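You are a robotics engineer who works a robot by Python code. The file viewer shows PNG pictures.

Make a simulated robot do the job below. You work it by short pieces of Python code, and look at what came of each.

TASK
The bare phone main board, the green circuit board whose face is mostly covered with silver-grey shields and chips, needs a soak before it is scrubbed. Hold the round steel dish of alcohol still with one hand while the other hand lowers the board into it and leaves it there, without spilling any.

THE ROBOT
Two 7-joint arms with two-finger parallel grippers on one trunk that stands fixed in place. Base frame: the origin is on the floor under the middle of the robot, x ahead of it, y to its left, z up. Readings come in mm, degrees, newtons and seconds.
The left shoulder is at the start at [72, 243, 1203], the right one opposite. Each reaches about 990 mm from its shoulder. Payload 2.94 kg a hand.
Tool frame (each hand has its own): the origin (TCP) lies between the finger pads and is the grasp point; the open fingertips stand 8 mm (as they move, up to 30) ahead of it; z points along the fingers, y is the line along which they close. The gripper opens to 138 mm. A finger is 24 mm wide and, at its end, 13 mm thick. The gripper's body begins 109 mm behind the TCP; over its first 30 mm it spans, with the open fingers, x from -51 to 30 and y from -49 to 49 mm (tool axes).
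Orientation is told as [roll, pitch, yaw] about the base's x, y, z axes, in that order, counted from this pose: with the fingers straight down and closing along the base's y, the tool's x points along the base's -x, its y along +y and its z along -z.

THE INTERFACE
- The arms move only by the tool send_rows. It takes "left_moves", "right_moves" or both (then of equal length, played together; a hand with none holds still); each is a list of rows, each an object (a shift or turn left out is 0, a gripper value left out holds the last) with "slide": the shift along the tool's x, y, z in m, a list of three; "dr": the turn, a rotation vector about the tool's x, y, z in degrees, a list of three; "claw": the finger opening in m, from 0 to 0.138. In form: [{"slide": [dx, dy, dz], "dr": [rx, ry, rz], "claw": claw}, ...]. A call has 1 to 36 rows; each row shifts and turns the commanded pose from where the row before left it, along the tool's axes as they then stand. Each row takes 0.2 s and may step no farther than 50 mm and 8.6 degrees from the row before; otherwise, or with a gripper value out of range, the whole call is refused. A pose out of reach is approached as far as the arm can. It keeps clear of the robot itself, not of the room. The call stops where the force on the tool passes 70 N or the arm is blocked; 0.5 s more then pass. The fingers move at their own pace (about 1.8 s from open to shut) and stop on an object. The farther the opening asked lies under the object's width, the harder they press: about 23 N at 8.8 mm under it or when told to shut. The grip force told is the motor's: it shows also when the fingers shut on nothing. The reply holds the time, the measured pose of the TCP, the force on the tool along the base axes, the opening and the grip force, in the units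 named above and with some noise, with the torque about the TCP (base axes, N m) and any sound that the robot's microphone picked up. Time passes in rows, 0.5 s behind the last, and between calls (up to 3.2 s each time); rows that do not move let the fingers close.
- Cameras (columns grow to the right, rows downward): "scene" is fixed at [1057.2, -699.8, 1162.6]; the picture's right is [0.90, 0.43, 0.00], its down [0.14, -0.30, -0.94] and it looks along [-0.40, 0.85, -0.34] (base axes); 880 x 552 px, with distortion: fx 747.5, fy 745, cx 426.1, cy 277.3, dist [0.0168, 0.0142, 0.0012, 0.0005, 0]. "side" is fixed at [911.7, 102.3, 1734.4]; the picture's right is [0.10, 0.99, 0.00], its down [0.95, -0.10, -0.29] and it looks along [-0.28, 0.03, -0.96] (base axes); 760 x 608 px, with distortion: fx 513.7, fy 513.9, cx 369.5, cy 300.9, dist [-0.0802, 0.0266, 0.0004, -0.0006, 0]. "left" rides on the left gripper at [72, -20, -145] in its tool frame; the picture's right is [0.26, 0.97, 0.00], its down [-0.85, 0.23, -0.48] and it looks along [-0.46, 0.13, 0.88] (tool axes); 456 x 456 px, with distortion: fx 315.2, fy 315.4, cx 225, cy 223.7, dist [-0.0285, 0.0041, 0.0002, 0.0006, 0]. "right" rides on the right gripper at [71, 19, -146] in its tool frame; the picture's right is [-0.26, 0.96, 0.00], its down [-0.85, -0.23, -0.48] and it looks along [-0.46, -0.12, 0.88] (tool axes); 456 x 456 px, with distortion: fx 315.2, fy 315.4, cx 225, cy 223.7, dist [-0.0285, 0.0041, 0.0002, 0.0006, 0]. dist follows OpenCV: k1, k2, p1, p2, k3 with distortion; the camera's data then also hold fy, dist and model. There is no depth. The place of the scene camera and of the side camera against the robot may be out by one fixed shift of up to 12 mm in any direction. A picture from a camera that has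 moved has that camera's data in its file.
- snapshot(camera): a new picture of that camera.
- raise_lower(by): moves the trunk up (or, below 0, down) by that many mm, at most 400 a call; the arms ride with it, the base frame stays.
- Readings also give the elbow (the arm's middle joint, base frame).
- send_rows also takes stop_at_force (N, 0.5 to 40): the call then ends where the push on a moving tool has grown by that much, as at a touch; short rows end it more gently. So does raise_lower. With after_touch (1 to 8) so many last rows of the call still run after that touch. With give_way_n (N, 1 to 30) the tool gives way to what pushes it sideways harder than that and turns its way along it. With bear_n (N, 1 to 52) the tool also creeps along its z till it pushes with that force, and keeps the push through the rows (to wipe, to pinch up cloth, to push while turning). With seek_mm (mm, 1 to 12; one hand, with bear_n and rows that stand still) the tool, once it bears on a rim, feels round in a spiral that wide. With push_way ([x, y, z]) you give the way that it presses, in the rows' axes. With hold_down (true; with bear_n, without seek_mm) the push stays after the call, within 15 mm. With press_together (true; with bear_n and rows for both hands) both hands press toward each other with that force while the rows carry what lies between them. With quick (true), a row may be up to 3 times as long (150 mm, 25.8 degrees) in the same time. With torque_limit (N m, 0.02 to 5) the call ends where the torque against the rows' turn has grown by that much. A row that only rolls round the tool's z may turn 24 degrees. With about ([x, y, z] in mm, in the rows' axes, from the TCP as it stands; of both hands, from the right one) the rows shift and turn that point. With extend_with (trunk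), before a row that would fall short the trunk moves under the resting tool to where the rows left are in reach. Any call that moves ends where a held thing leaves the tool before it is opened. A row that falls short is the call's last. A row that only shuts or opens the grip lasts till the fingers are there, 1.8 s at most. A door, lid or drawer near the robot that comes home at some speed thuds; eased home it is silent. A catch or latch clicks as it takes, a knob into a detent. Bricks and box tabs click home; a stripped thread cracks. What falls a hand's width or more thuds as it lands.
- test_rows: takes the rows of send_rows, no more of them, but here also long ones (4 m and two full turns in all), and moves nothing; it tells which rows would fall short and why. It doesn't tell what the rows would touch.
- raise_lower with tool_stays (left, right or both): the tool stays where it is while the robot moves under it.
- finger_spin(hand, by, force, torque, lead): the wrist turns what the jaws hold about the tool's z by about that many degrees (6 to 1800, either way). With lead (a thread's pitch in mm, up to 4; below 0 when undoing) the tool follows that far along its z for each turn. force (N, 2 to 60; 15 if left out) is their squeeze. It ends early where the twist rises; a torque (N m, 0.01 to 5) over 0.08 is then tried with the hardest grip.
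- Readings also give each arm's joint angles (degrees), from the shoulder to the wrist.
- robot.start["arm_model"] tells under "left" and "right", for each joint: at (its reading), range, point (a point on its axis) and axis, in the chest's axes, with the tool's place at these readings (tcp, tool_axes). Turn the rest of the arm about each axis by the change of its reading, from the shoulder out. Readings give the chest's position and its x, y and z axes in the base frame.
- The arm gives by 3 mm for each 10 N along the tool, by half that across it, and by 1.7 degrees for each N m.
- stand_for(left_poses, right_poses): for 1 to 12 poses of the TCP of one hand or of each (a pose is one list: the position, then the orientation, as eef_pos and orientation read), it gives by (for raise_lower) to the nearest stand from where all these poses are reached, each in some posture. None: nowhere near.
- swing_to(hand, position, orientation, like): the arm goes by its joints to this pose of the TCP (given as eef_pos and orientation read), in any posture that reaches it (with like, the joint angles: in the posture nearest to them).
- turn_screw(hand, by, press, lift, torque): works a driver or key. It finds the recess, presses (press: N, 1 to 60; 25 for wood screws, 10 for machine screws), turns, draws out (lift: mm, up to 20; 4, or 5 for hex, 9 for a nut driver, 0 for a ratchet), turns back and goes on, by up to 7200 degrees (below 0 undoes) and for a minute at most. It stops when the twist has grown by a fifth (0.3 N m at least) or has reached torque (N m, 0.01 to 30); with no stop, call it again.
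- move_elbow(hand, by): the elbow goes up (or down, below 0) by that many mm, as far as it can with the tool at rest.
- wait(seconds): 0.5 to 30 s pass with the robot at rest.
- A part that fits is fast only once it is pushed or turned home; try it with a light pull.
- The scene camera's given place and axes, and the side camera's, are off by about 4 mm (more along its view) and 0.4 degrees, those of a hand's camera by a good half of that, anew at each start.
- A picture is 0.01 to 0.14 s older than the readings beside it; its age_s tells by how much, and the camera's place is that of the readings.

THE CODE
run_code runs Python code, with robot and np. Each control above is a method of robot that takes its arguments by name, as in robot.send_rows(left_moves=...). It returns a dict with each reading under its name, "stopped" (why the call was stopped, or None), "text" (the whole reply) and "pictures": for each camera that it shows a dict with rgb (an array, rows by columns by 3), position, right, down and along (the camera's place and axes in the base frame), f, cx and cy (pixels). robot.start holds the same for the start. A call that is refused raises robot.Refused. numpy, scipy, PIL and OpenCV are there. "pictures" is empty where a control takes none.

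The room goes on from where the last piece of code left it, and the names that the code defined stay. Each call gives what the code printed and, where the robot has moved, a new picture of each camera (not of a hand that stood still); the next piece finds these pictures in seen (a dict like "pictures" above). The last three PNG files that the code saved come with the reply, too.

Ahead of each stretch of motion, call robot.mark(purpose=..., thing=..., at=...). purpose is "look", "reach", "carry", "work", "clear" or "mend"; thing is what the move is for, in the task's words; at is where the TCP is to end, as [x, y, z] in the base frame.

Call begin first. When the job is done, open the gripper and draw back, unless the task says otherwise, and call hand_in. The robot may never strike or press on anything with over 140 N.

Request:
begin()

```text
The code runs in /workdir/runs/start0.
time: 0.0
left_eef_pos: [601.0, 377.5, 1058.6]
left_orientation: [0.0, 0.0, 0.1]
left_contact_force: [-0.3, -0.2, -0.9]
left_wrist_torque: [-0.04, 0.0, -0.01]
left_opening: 138.1
left_gripper_force: 0.1
left_joint angles: [83.0, 77.7, -62.3, 101.7, 101.0, -96.9, 43.8]
left_elbow: [283.8, 545.5, 1267.3]
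right_eef_pos: [589.9, -239.1, 1057.2]
right_orientation: [0.1, 0.0, 0.0]
right_contact_force: [-0.3, -0.9, -0.2]
right_wrist_torque: [0.02, 0.01, 0.03]
right_opening: 138.1
right_gripper_force: 0.1
right_joint angles: [83.4, 62.8, -57.9, 85.1, -86.4, 102.4, -139.1]
right_elbow: [359.3, -485.0, 1237.7]
trunk travel left (down, up): [-359.0, 376.0]
chest position: [29.1, -0.8, 1187.6]
chest axes: [[0.9968, -0.0002, -0.08], [0.0002, 1.0, -0.0001], [0.08, 0.0001, 0.9968]]
at 0 s; pictures: scene, right, left, side
```

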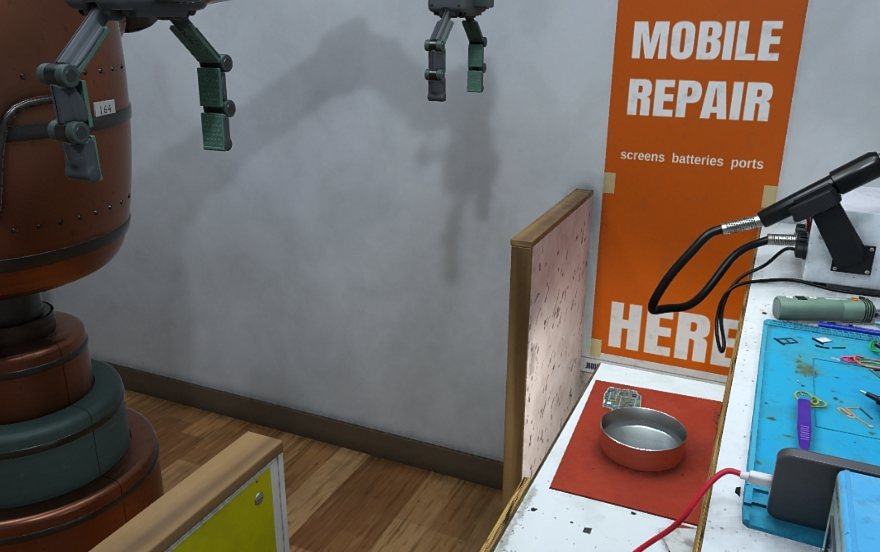

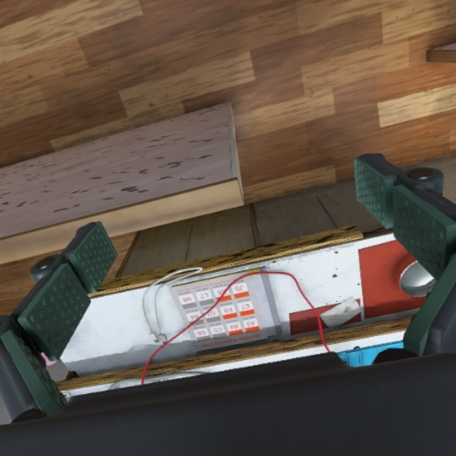

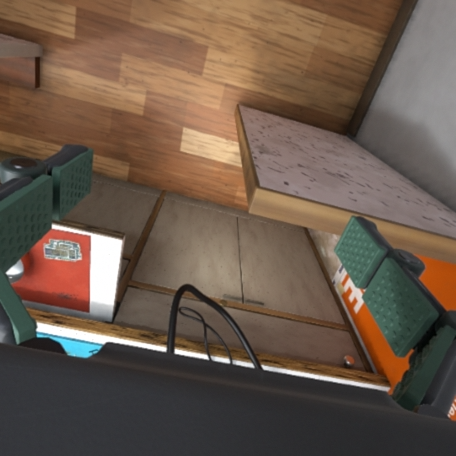

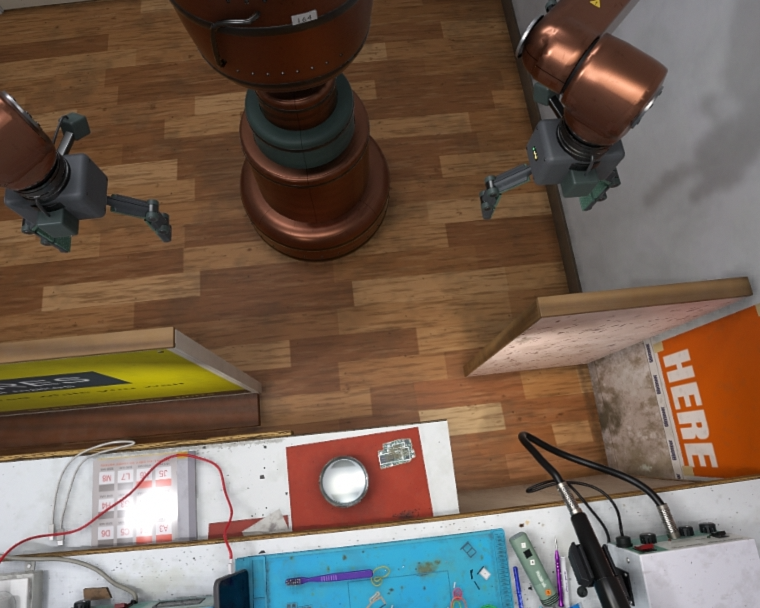

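```python
import numpy as np, cv2
from PIL import Image
S=robot.start
print(S.keys())
P=S['pictures']
for k,v in P.items():
    print(k,{a:(b if a!='rgb' else b.shape) for a,b in v.items()})
def crop(p,box,s,name):
    im=Image.fromarray(p['rgb'].astype(np.uint8)).crop(box)
    im=im.resize((im.width*s,im.height*s),Image.BICUBIC); im.save(name)
crop(P['scene'],(540,350,760,530),5,'a.png')
crop(P['side'],(270,405,470,550),6,'b.png')
crop(P['left'],(0,200,150,350),6,'c.png')
print(S['arm_model'])
```

```text
dict_keys(['stopped', 'text', 'time', 'left_eef_pos', 'left_orientation', 'left_contact_force', 'left_wrist_torque', 'left_opening', 'left_gripper_force', 'left_joint angles', 'left_elbow', 'right_eef_pos', 'right_orientation', 'right_contact_force', 'right_wrist_torque', 'right_opening', 'right_gripper_force', 'right_joint angles', 'right_elbow', 'trunk travel left (down, up)', 'chest position', 'chest axes', 'pictures', 'arm_model'])
scene {'position': array([1057.2, -699.8, 1162.6]), 'right': array([0.9044, 0.4267, 0.    ]), 'down': array([ 0.143 , -0.303 , -0.9422]), 'along': array([-0.402 ,  0.8521, -0.3351]), 'f': 747.5, 'cx': 426.1, 'cy': 277.3, 'fy': 745.0, 'dist': array([0.0168, 0.0142, 0.0012, 0.0005, 0.    ]), 'model': 'radial', 'age_s': 0.054, 'rgb': (552, 880, 3)}
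right {'position': array([ 518.8, -218.1, 1202.1]), 'right': array([0.2629, 0.9649, 0.0017]), 'down': array([ 0.8491, -0.2322,  0.4745]), 'along': array([ 0.4581, -0.1233, -0.8803]), 'f': 315.2, 'cx': 225.0, 'cy': 223.7, 'fy': 315.4, 'dist': array([-0.0285,  0.0041,  0.0002,  0.0006,  0.    ]), 'model': 'radial', 'age_s': 0.044, 'rgb': (456, 456, 3)}
left {'position': array([ 530.1,  357.5, 1204.1]), 'right': array([-0.2642,  0.9645, -0.0011]), 'down': array([0.8487, 0.233 , 0.4748]), 'along': array([ 0.4582,  0.1245, -0.8801]), 'f': 315.2, 'cx': 225.0, 'cy': 223.7, 'fy': 315.4, 'dist': array([-0.0285,  0.0041,  0.0002,  0.0006,  0.    ]), 'model': 'radial', 'age_s': 0.047, 'rgb': (456, 456, 3)}
side {'position': array([ 911.7,  102.3, 1734.4]), 'right': array([0.1014, 0.9948, 0.    ]), 'down': array([ 0.9535, -0.0972, -0.2851]), 'along': array([-0.2836,  0.0289, -0.9585]), 'f': 513.7, 'cx': 369.5, 'cy': 300.9, 'fy': 513.9, 'dist': array([-0.0802,  0.0266,  0.0004, -0.0006,  0.    ]), 'model': 'radial', 'age_s': 0.078, 'rgb': (608, 760, 3)}
{'left': {'at': [82.99, 77.66, -62.27, 101.68, 100.98, -96.9, 43.82], 'range': [[-66.0, 170.0], [-23.0, 147.0], [-147.0, 147.0], [2.0, 144.0], [-164.0, 164.0], [-115.0, 115.0], [-172.0, 172.0]], 'point': [[19.5, 174.9, 0.1], [41.2, 243.1, 18.5], [96.2, 338.5, 40.9], [250.4, 544.3, 100.4], [348.8, 491.4, 127.6], [559.7, 377.4, 173.0], [564.1, 377.3, 118.1]], 'axis': [[0.0001, -0.9553, -0.2956], [0.1217, -0.2934, 0.9482], [-0.4891, -0.849, -0.1999], [0.2941, 0.0552, -0.9542], [-0.7052, 0.6864, -0.1776], [-0.6894, -0.7223, -0.0547], [-0.0799, 0.0008, 0.9968]], 'slides': [False, False, False, False, False, False, False], 'tcp': [580.2, 377.2, -83.2], 'tool_axes': [[-0.9968, -0.0012, -0.0799], [-0.0011, 1.0, -0.0008], [0.0799, -0.0008, -0.9968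]]}, 'right': {'at': [83.41, 62.77, -57.92, 85.1, -86.43, 102.4, -139.11], 'range': [[-66.0, 170.0], [-23.0, 147.0], [-147.0, 147.0], [2.0, 144.0], [-164.0, 164.0], [-115.0, 115.0], [-172.0, 172.0]], 'point': [[19.5, -175.0, 0.1], [41.2, -243.3, 18.6], [119.3, -322.6, 33.7], [322.5, -485.4, 77.3], [422.2, -438.9, 111.0], [548.4, -239.2, 171.8], [552.8, -239.2, 117.0]], 'axis': [[-0.0001, -0.9554, 0.2954], [-0.1145, -0.2935, -0.9491], [0.6952, -0.7061, 0.1345], [-0.2798, -0.0936, 0.9555], [0.719, 0.6391, 0.2732], [-0.6524, 0.7561, -0.0518], [0.0796, 0.0003, -0.9968]], 'slides': [False, False, False, False, False, False, False], 'tcp': [568.9, -239.1, -84.4], 'tool_axes': [[-0.9968, 0.0002, -0.0796], [0.0002, 1.0, 0.0004], [0.0796, 0.0003, -0.9968]]}}
at 0 s; pictures: a.png, b.png, c.png
```

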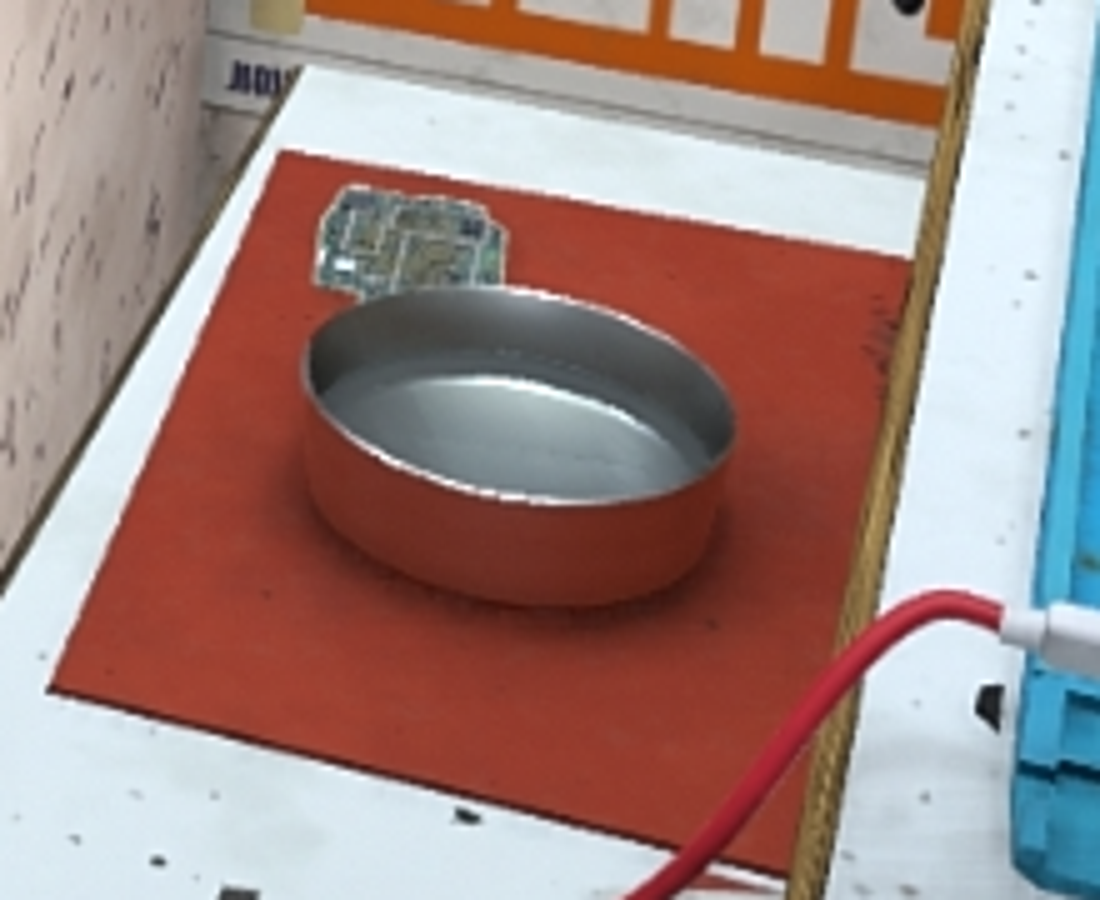

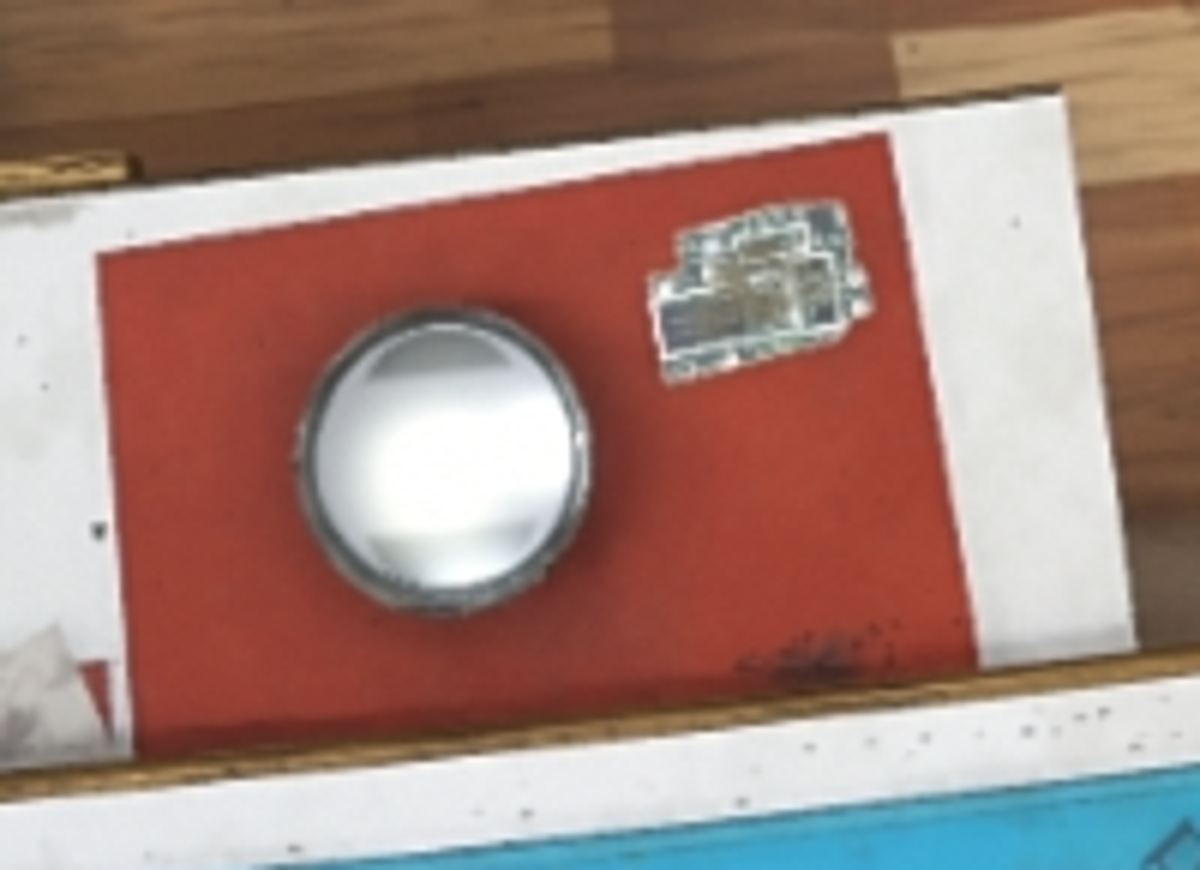

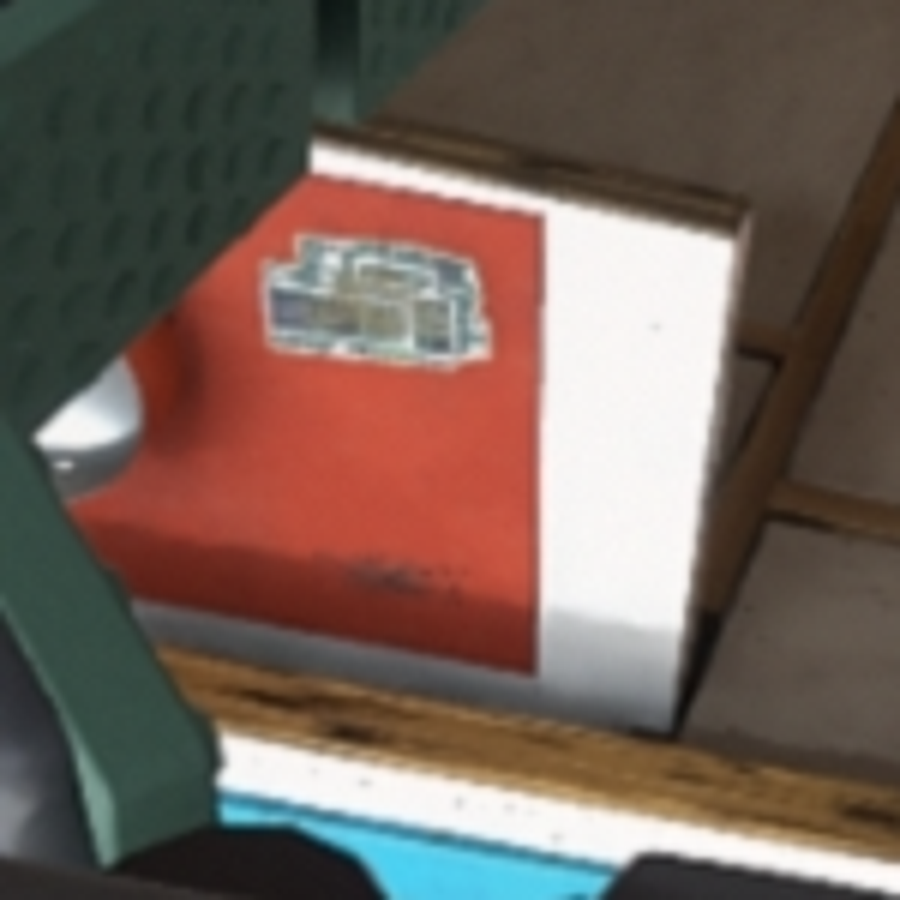

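```python
def ray(p,uv):
    K=np.array([[p['f'],0,p['cx']],[0,p['fy'],p['cy']],[0,0,1]])
    n=cv2.undistortPoints(np.array([[uv]],float),K,np.array(p['dist'],float))[0,0]
    d=n[0]*np.array(p['right'])+n[1]*np.array(p['down'])+np.array(p['along'])
    return np.array(p['position'],float),d/np.linalg.norm(d)
def proj(p,X):
    X=np.atleast_2d(np.array(X,float))-p['position']
    c=np.stack([X@p['right'],X@p['down'],X@p['along']],1)
    K=np.array([[p['f'],0,p['cx']],[0,p['fy'],p['cy']],[0,0,1]])
    return cv2.projectPoints(c,np.zeros(3),np.zeros(3),K,np.array(p['dist'],float))[0][:,0]
def tri(obs):
    A=np.zeros((3,3));b=np.zeros(3);R=[ray(p,uv) for p,uv in obs]
    for o,d in R:
        M=np.eye(3)-np.outer(d,d);A+=M;b+=M@o
    X=np.linalg.solve(A,b)
    return X.round(1),[round(float(np.linalg.norm(np.cross(X-o,d))),1) for o,d in R]
def onz(p,uv,z):
    o,d=ray(p,uv);return o+d*(z-o[2])/d[2]
def U(box,s,u,v): return (box[0]+(u+.5)/s-.5,box[1]+(v+.5)/s-.5)
sc=lambda u,v:(P['scene'],U((540,350),5,u,v))
sd=lambda u,v:(P['side'],U((270,405),6,u,v))
lf=lambda u,v:(P['left'],U((0,200),6,u,v))
print('mat+y',tri([sc(279,151),sd(889,131),lf(545,213)]),tri([sc(279,151),sd(889,131)]))
print('mat-y',tri([sc(48,690),sd(97,254)]), tri([sc(48,690),sd(97,254),(P['right'],(359,249))]))
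print('shelf',tri([sc(303,67),sd(1063,95),lf(740,237)]))
print('board corner',tri([sc(347,187),sd(840,202),lf(472,260)]))
print('board corner2',tri([sc(317,287),sd(679,234),lf(298,237)]))
print('dish centre',tri([sc(520,395),sd(443,460)]))
crop(P['right'],(300,200,456,400),5,'a.png')
crop(P['scene'],(440,130,880,552),3,'b.png')
crop(P['side'],(380,250,760,608),3,'c.png')
```

```text
mat+y (array([876.8, 198.2, 705. ]), [4.7, 6.0, 3.5]) (array([875.8, 202.6, 700.2]), [4.3, 4.3])
mat-y (array([889. , -57.9, 701.8]), [4.4, 4.4]) (array([891. , -59.3, 705.9]), [3.9, 6.2, 3.7])
shelf (array([870.9, 256.7, 702.4]), [4.0, 5.7, 3.5])
board corner (array([898. , 178.9, 708.4]), [5.3, 6.5, 3.8])
board corner2 (array([902.8, 125.9, 708.1]), [5.1, 6.7, 4.1])
dish centre (array([962.2,  49.4, 731.4]), [4.2, 4.2])
at 0 s; pictures: a.png, b.png, c.png
```

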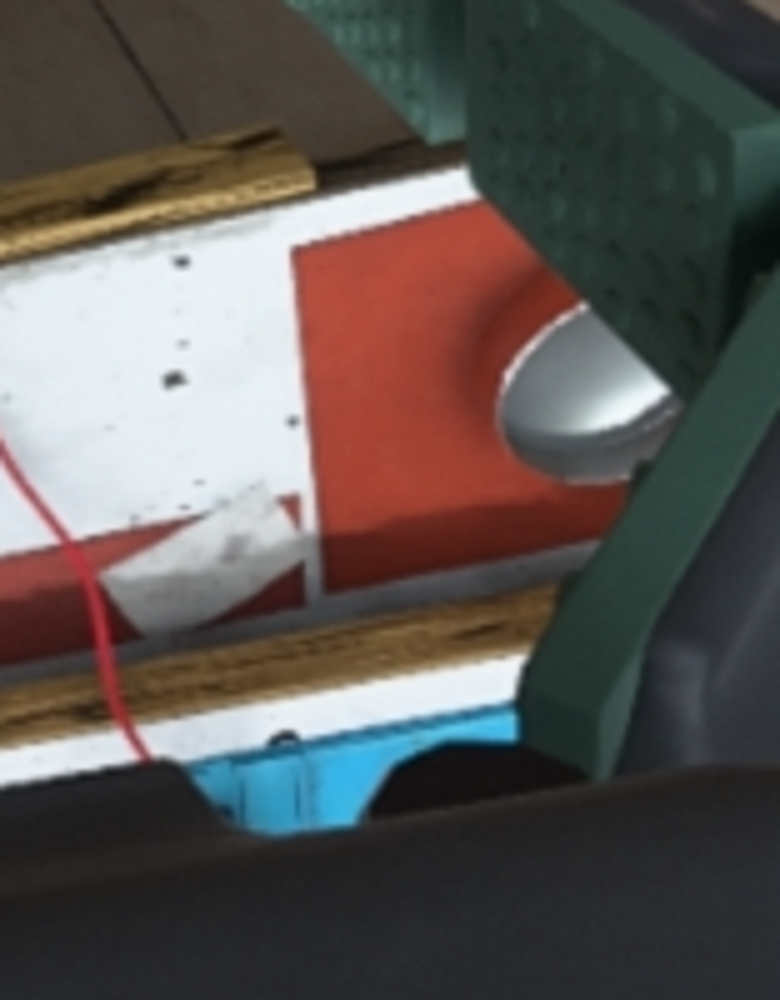

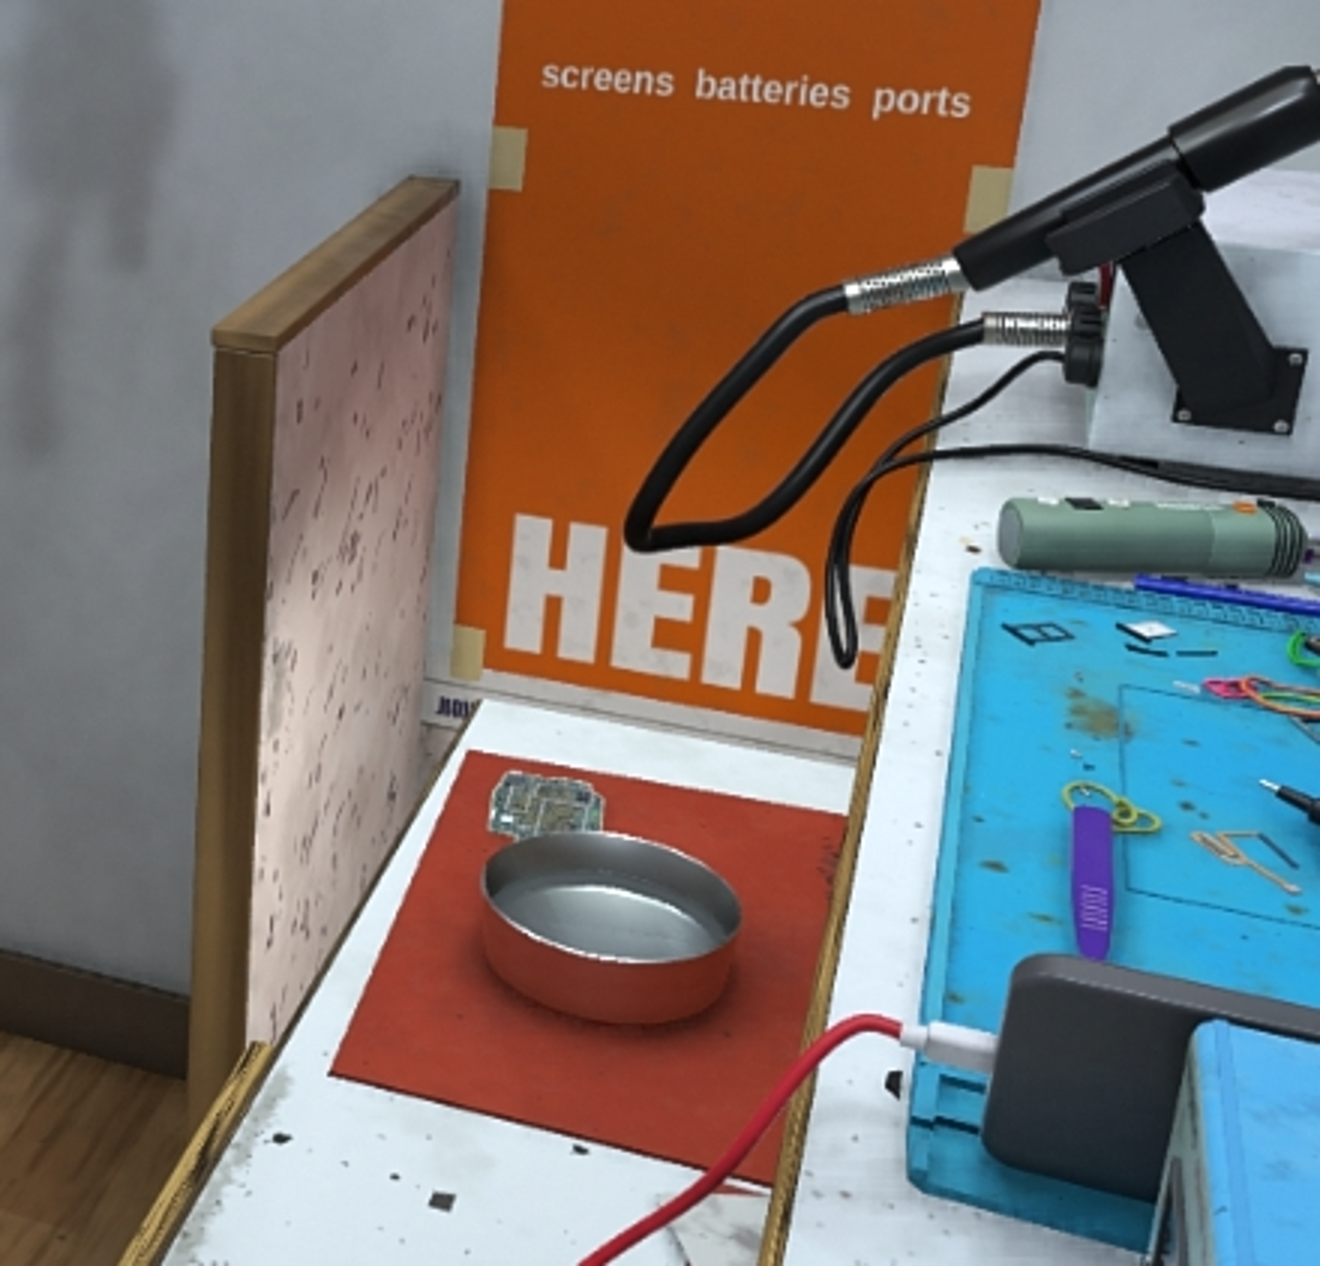

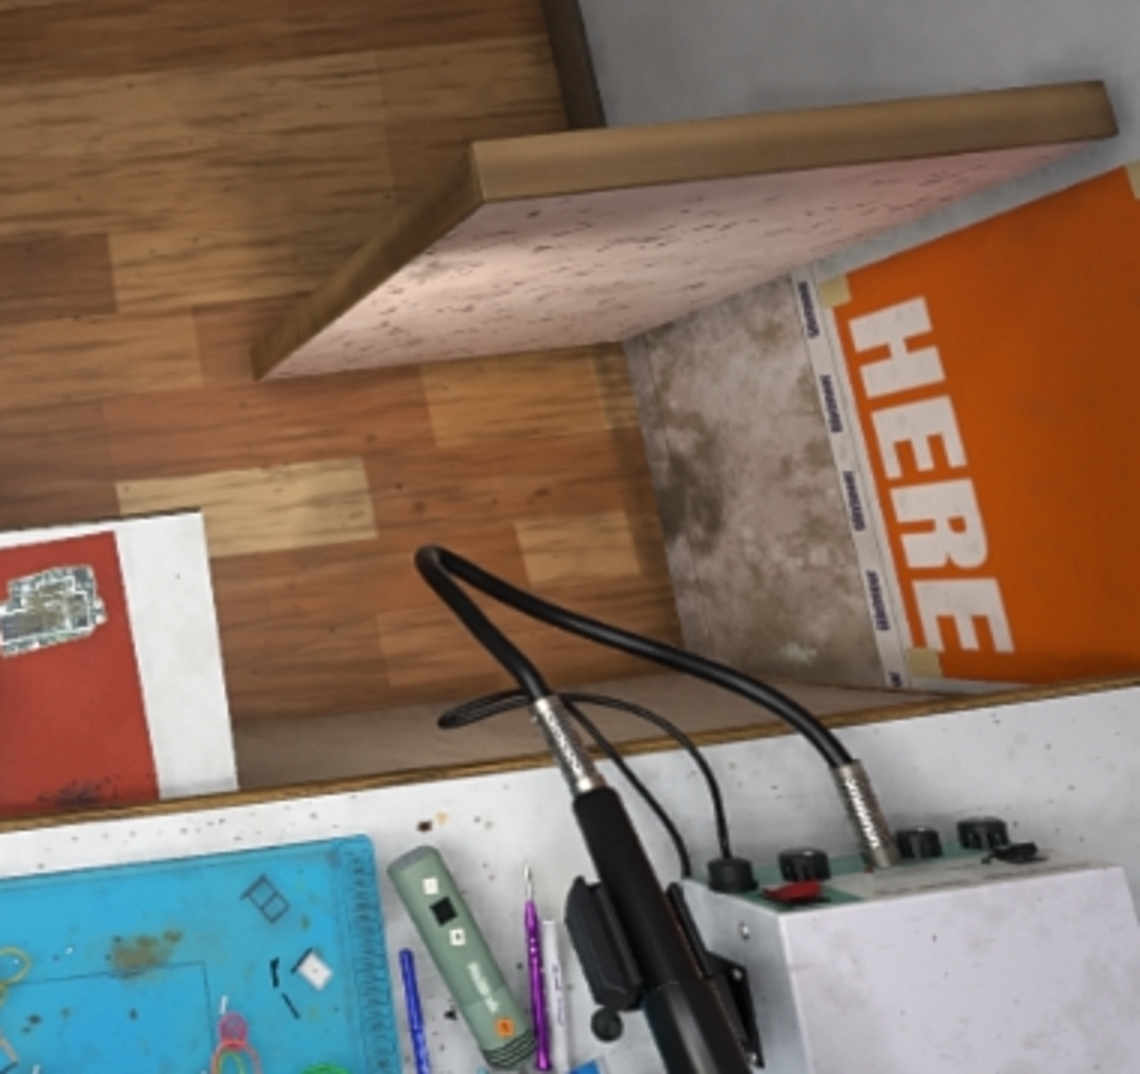

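```python
sc3=lambda u,v:(P['scene'],U((440,130),3,u,v))
sd3=lambda u,v:(P['side'],U((380,250),3,u,v))
rt=lambda u,v:(P['right'],U((300,200),5,u,v))
print('partition L top', tri([sc3(277,338),sd3(485,200),(P['left'],(248,213))]),tri([sc3(213,330),sd3(472,143)]))
print('hose',tri([sc3(638,535),sd3(428,556),(P['left'],(186,287))]))
print('hose top',tri([sc3(850,297),sd3(542,700)]))
print('blue mat corner',tri([sc3(974,569),sd3(371,835)]))
print('spot',tri([sc3(973,548),sd3(425,826)]))
print('partition R',tri([(P['scene'],(283,441)),(P['side'],(173,345)),(P['right'],(243,204))]),tri([(P['scene'],(249,432)),(P['side'],(172,327))]))
print('chip',tri([sc3(442,1200),rt(174,379)]))
print('usb',tri([sc3(902,1033),(P['side'],(231,558))]))
for uv in [(0,800),(1200,650)]:
    for z in (790,800): print(onz(*sd(*uv),z))
crop(P['side'],(0,90,200,270),5,'a.png')
crop(P['side'],(460,90,660,250),5,'b.png')
crop(P['scene'],(0,0,520,200),3,'c.png')
```

```text
partition L top (array([707.7, 443.9, 807.5]), [5.0, 8.4, 5.2]) (array([666.1, 451.5, 801.5]), [5.0, 5.0])
hose (array([915.5, 389.9, 744.1]), [3.9, 5.5, 2.9])
hose top (array([996.6, 404.4, 871.7]), [4.0, 4.0])
blue mat corner (array([1067.4,  322.7,  776.1]), [3.0, 3.0])
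spot (array([1066.3,  355.8,  773.7]), [2.7, 2.7])
partition R (array([ 695.4, -239.4,  811. ]), [6.7, 8.9, 4.0]) (array([ 657.1, -239.2,  808.4]), [6.7, 6.7])
chip (array([ 945.4, -110.3,  705.6]), [0.4, 0.4])
usb (array([1061.5, -141.9,  820.4]), [3.5, 3.5])
[1036.39955914  -82.46783565  790.        ]
[1035.07914873  -80.51137826  800.        ]
[1030.97236463  264.5812055   790.        ]
[1029.70942134  262.86285305  800.        ]
at 0 s; pictures: a.png, b.png, c.png
```

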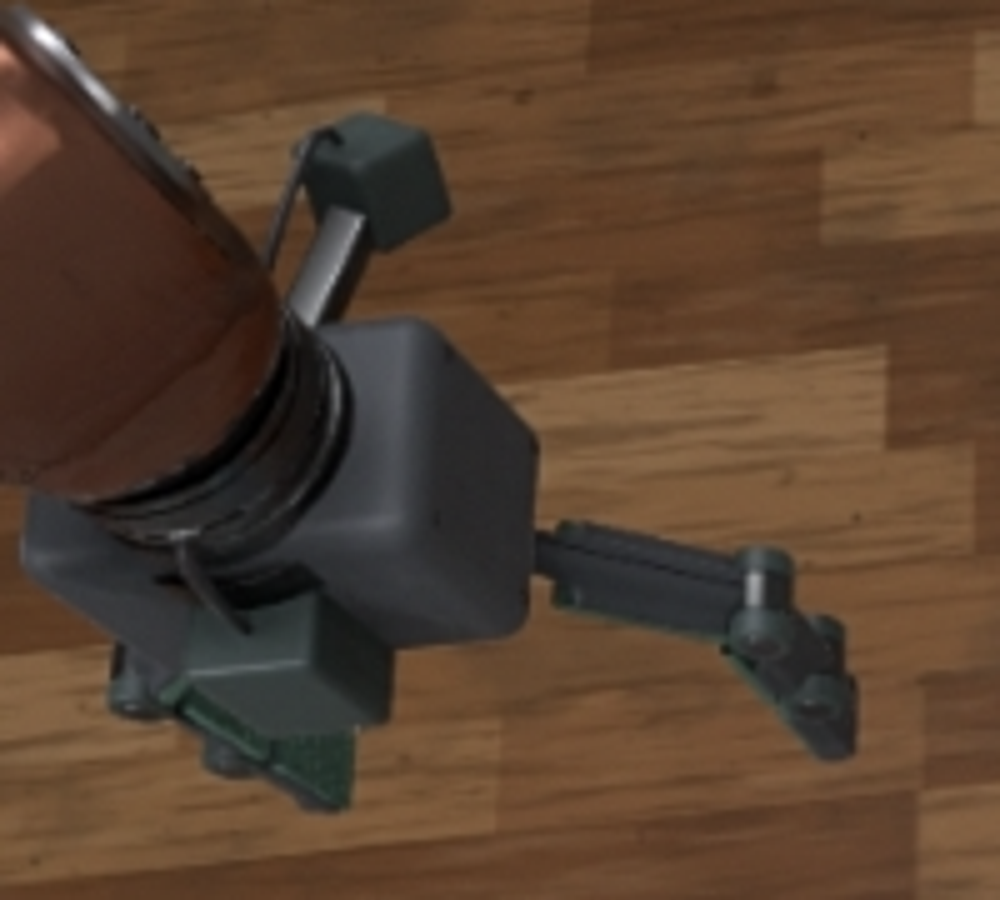

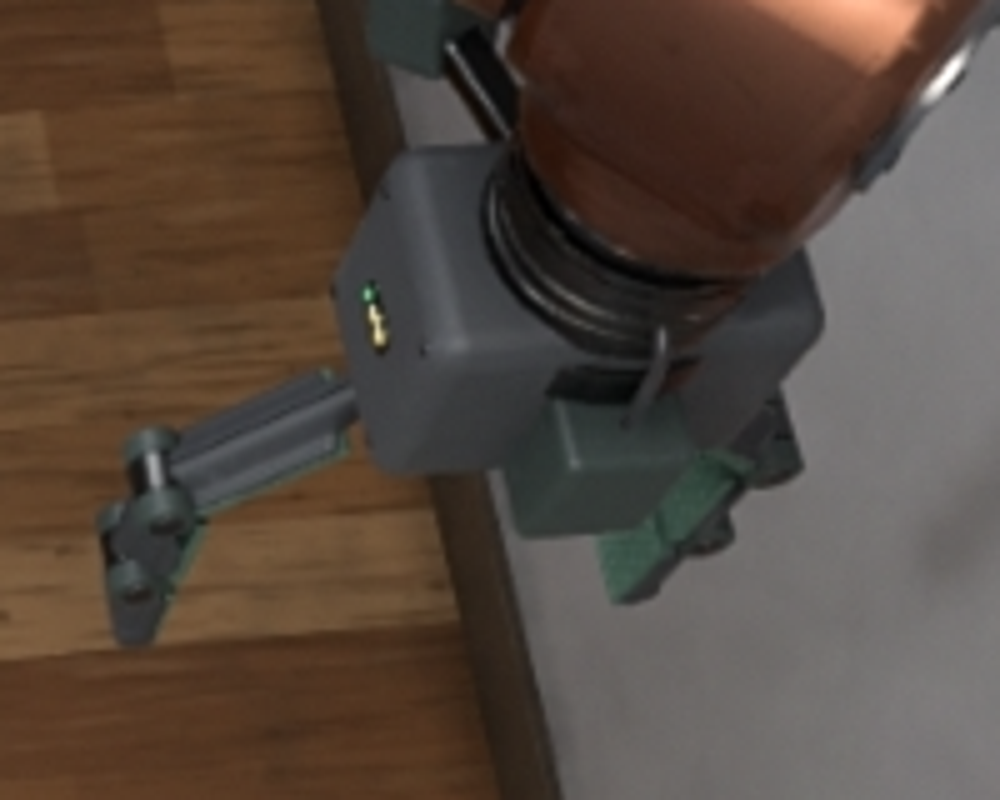

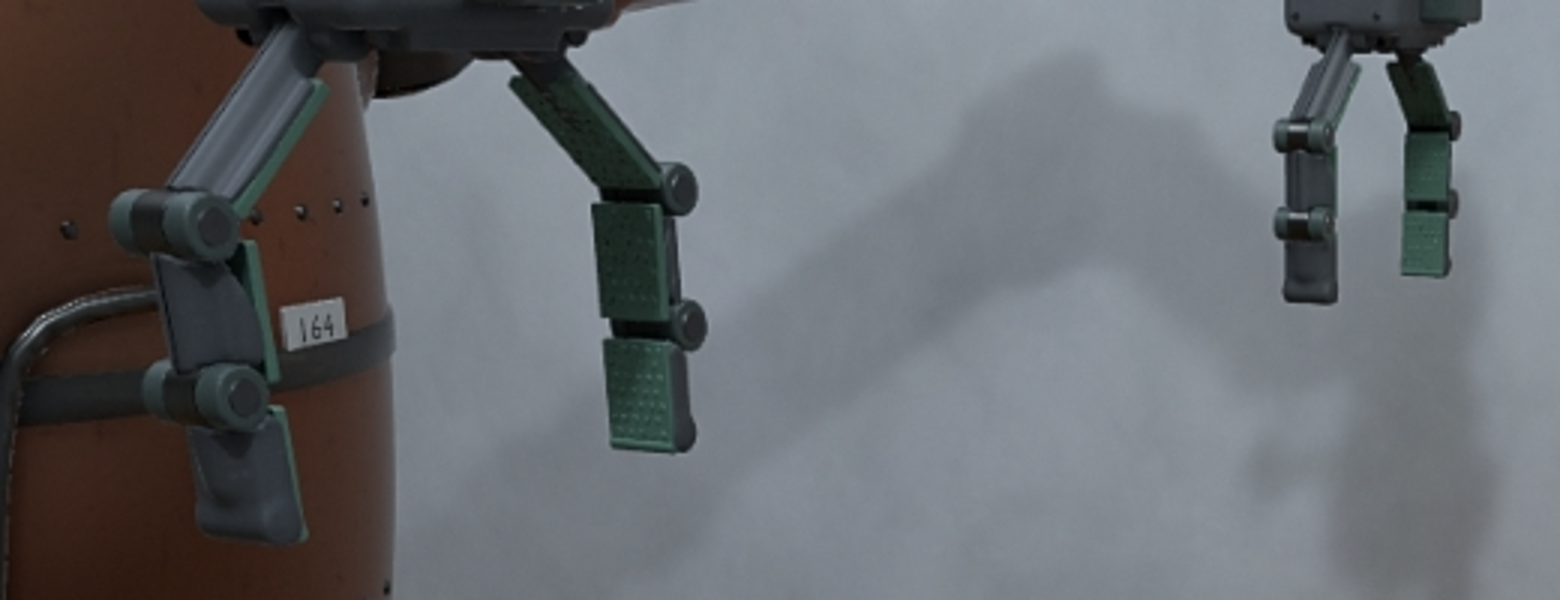

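```python
from scipy.spatial.transform import Rotation as Rot, Slerp
R0=np.diag([-1.,1,-1])
def o2R(o): return Rot.from_euler('xyz',o,degrees=True).as_matrix()@R0
def R2o(R): return Rot.from_matrix(R@R0.T).as_euler('xyz',degrees=True)
for yaw in (-90,90,0):
    r=robot.stand_for(left_poses=[[918,150,733,0,0,yaw],[962,49,735,0,0,yaw],[962,49,800,0,0,yaw]])
    print(yaw,r)
for pit in (-45,-60,-70):
  for yaw in (0,20,45,70):
    r=robot.stand_for(right_poses=[[955,45,730,0,pit,yaw]])
    print(pit,yaw,r['text'])
```

```text
-90 {'stopped': None, 'text': 'by: None', 'by': None, 'pictures': {}}
90 {'stopped': None, 'text': 'by: None', 'by': None, 'pictures': {}}
0 {'stopped': None, 'text': 'by: None', 'by': None, 'pictures': {}}
-45 0 by: -300.0
-45 20 by: -300.0
-45 45 by: -300.0
-45 70 by: None
-60 0 by: -300.0
-60 20 by: -300.0
-60 45 by: -300.0
-60 70 by: -300.0
-70 0 by: -300.0
-70 20 by: -300.0
-70 45 by: -300.0
-70 70 by: -300.0
at 0 s; pictures: scene, side
```

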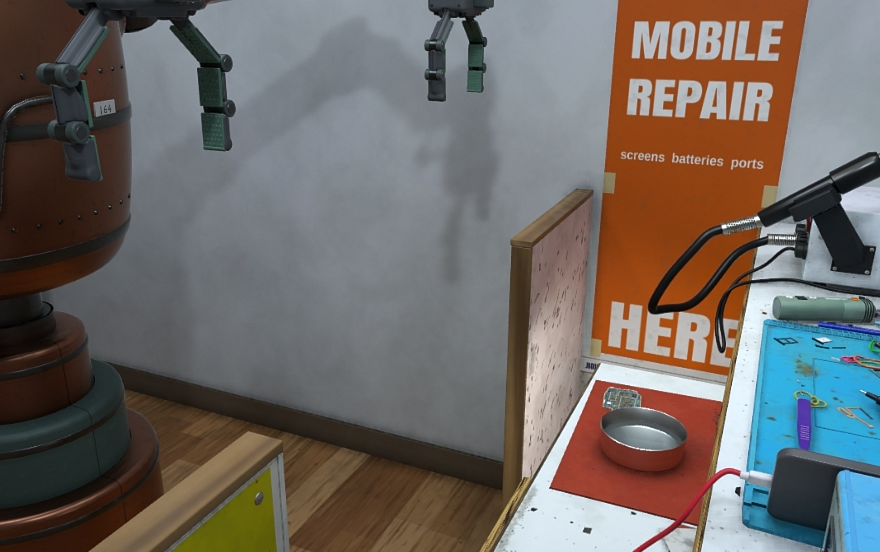

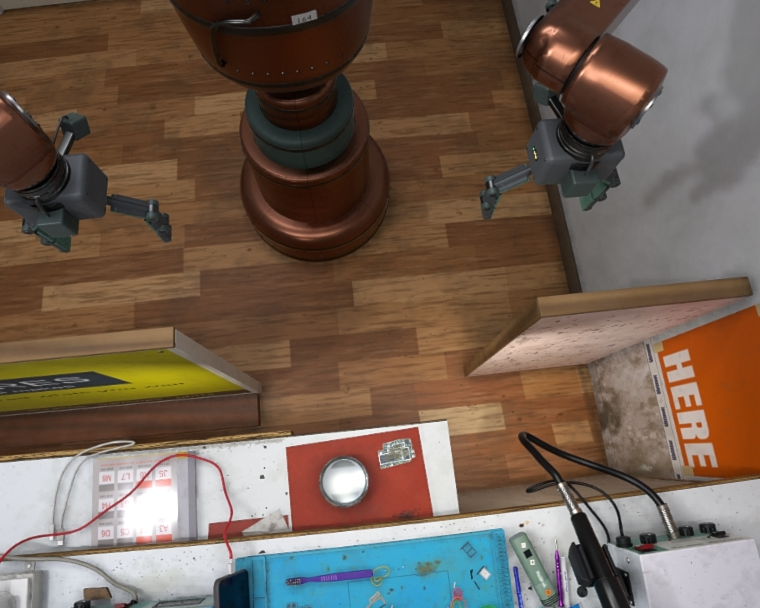

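```python
for pos in ([918,150,733],[962,49,735]):
    for pit in (0,-5,-10,-15,-20,-25,-30,-40):
        r=robot.stand_for(left_poses=[pos+[0,pit,-12]])
        print(pos,pit,r['by'])
for x in (700,750,800,830,860,880,900):
    print(x,robot.stand_for(left_poses=[[x,150,733,0,0,-90]])['by'])
for pit in (0,-10,-15,-20,-25,-30,-40):
    print('R',pit,robot.stand_for(right_poses=[[962,49,735,0,pit,20]])['by'],robot.stand_for(right_poses=[[918,150,735,0,pit,25]])['by'])
```

```text
[918, 150, 733] 0 None
[918, 150, 733] -5 None
[918, 150, 733] -10 None
[918, 150, 733] -15 -300.0
[918, 150, 733] -20 -300.0
[918, 150, 733] -25 -300.0
[918, 150, 733] -30 -300.0
[918, 150, 733] -40 -300.0
[962, 49, 735] 0 None
[962, 49, 735] -5 None
[962, 49, 735] -10 None
[962, 49, 735] -15 None
[962, 49, 735] -20 None
[962, 49, 735] -25 -300.0
[962, 49, 735] -30 -300.0
[962, 49, 735] -40 -300.0
700 -200.0
750 -300.0
800 -300.0
830 -300.0
860 -300.0
880 None
900 None
R 0 None None
R -10 None None
R -15 None None
R -20 None None
R -25 None None
R -30 None None
R -40 -300.0 -300.0
at 0 s; pictures: scene, side
```

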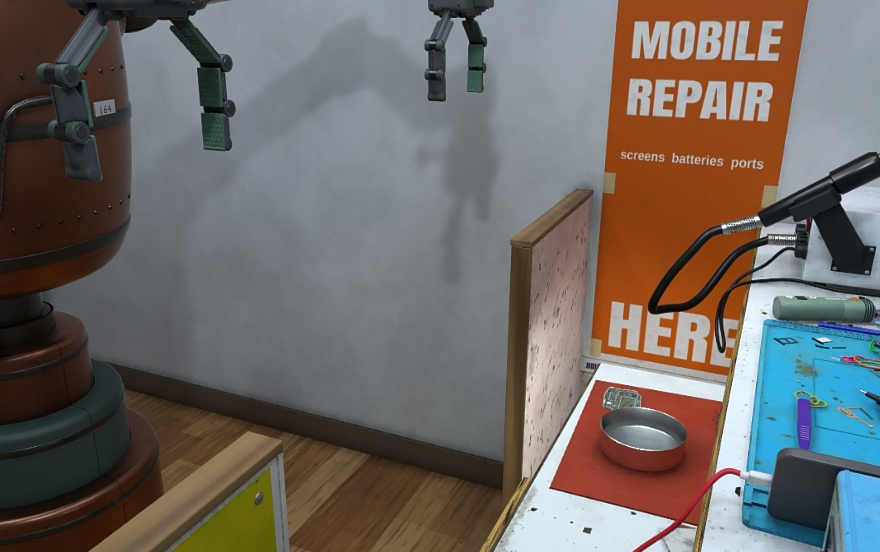

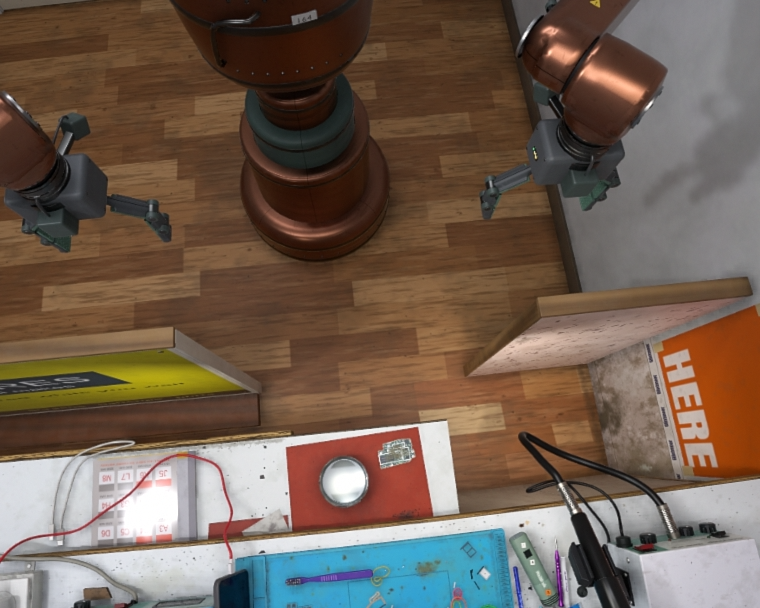

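```python
A={}
for c in ('scene','side','left','right'):
    ims=[]
    for i in range(5):
        r=robot.snapshot(camera=c); ims.append(r['pictures'][c]['rgb'].astype(float))
    A[c]=dict(r['pictures'][c]); A[c]['rgb']=np.mean(ims,0)
print(r['text'])
crop(A['scene'],(150,0,260,160),8,'a.png')
crop(A['scene'],(20,0,130,190),7,'b.png')
crop(A['scene'],(410,0,510,110),10,'c.png')
for h in ('left','right'):
    p=np.array(S[h+'_eef_pos'])
    for sy in (1,-1):
        pts=[p+[sx*12,sy*69,-8] for sx in (-1,1)]
        print(h,sy,proj(P['scene'],pts).round(1).tolist(),proj(P['side'],pts).round(1).tolist(),proj(P[h],pts).round(1).tolist())
```

```text
taken
left 1 [[467.0, 85.9], [480.9, 86.5]] [[576.3, 203.3], [579.9, 217.8]] [[352.7, 219.8], [334.4, 254.8]]
left -1 [[430.8, 94.0], [446.0, 94.7]] [[486.3, 210.9], [489.1, 225.7]] [[99.2, 154.8], [95.5, 197.5]]
right 1 [[198.4, 143.7], [219.4, 145.6]] [[161.7, 235.2], [161.4, 250.3]] [[349.0, 156.2], [352.8, 199.0]]
right -1 [[72.0, 171.0], [95.4, 173.8]] [[70.1, 244.7], [68.9, 259.9]] [[95.2, 221.0], [113.6, 256.0]]
at 0 s; pictures: a.png, b.png, c.png
```

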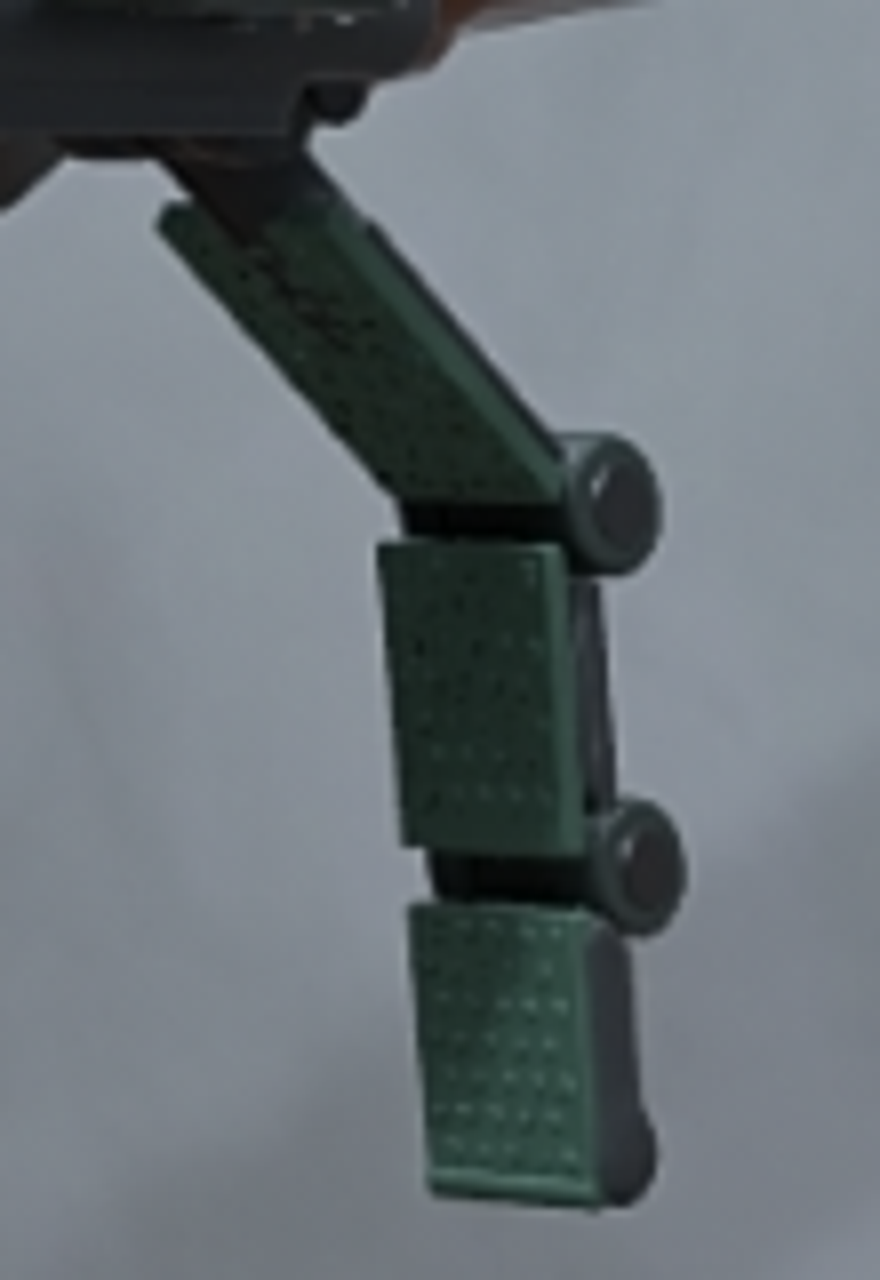

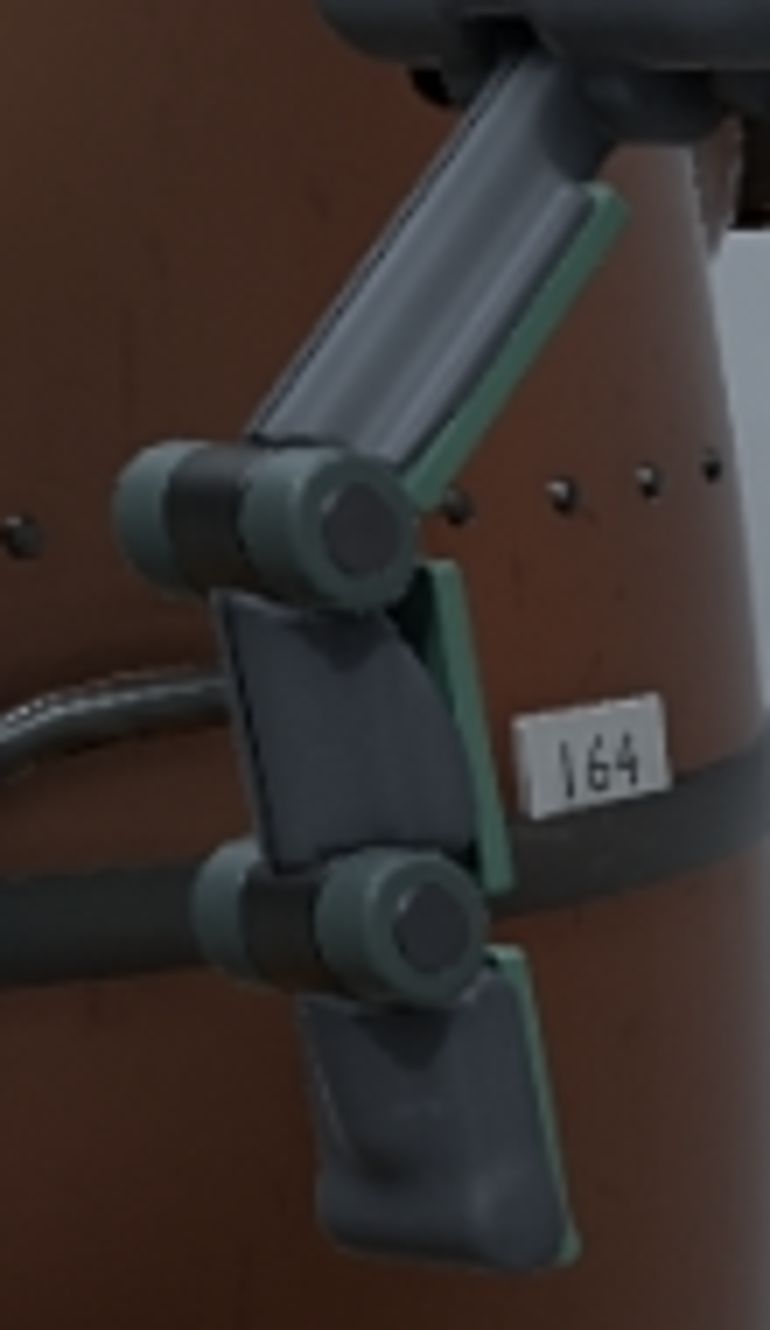

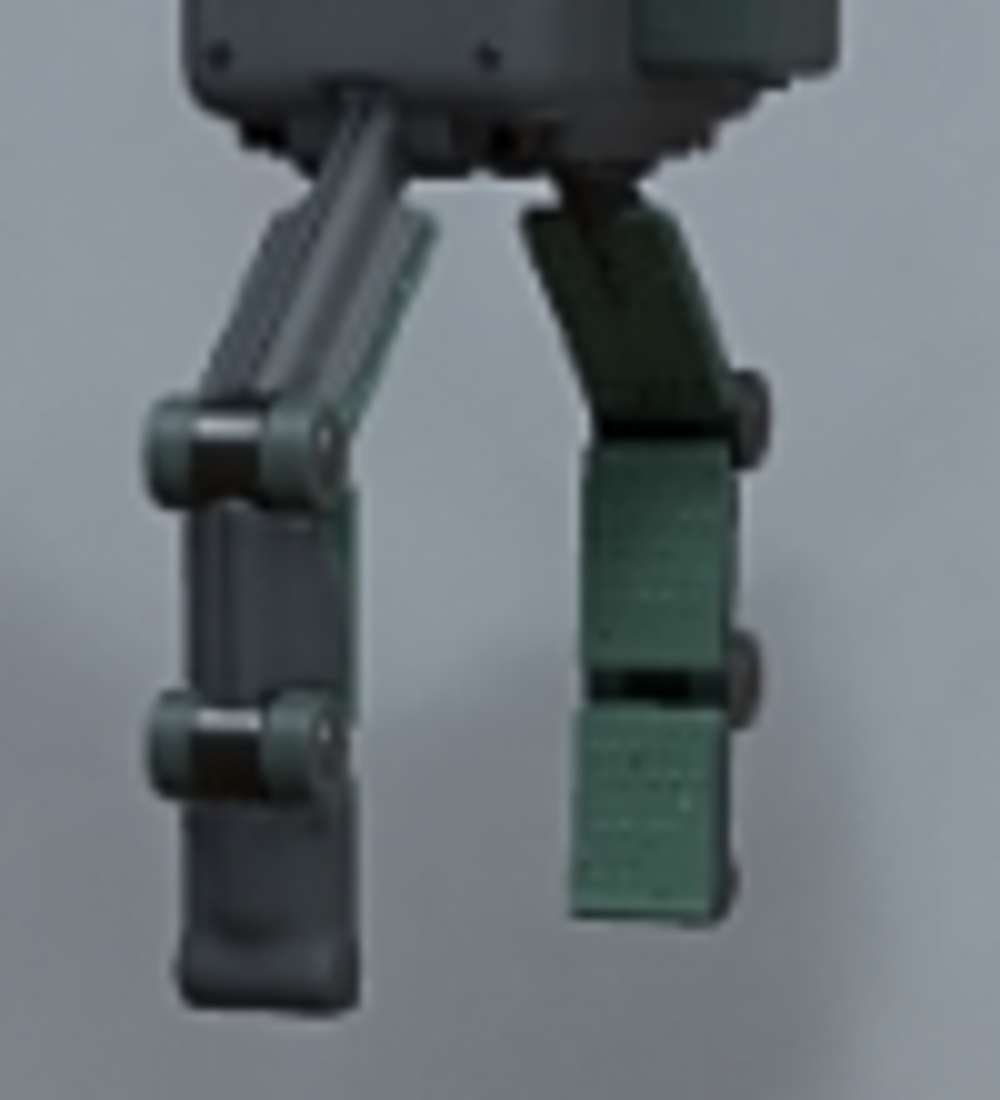

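```python
def multi(items,name):
    ims=[]
    for p,box,s in items:
        im=Image.fromarray(np.clip(p['rgb'],0,255).astype(np.uint8)).crop(box)
        ims.append(im.resize((im.width*s,im.height*s),Image.BICUBIC))
    W=sum(i.width for i in ims);H=max(i.height for i in ims)
    o=Image.new('RGB',(W,H));x=0
    for i in ims:o.paste(i,(x,0));x+=i.width
    o.save(name)
multi([(A['left'],(40,130,120,240),8),(A['left'],(320,200,400,310),8)],'a.png')
multi([(A['right'],(50,200,130,310),8),(A['right'],(335,135,415,245),8)],'b.png')
multi([(A['side'],(370,425,425,480),14),(A['left'],(35,225,90,280),14)],'c.png')
```

```text
at 0 s; pictures: a.png, b.png, c.png
```

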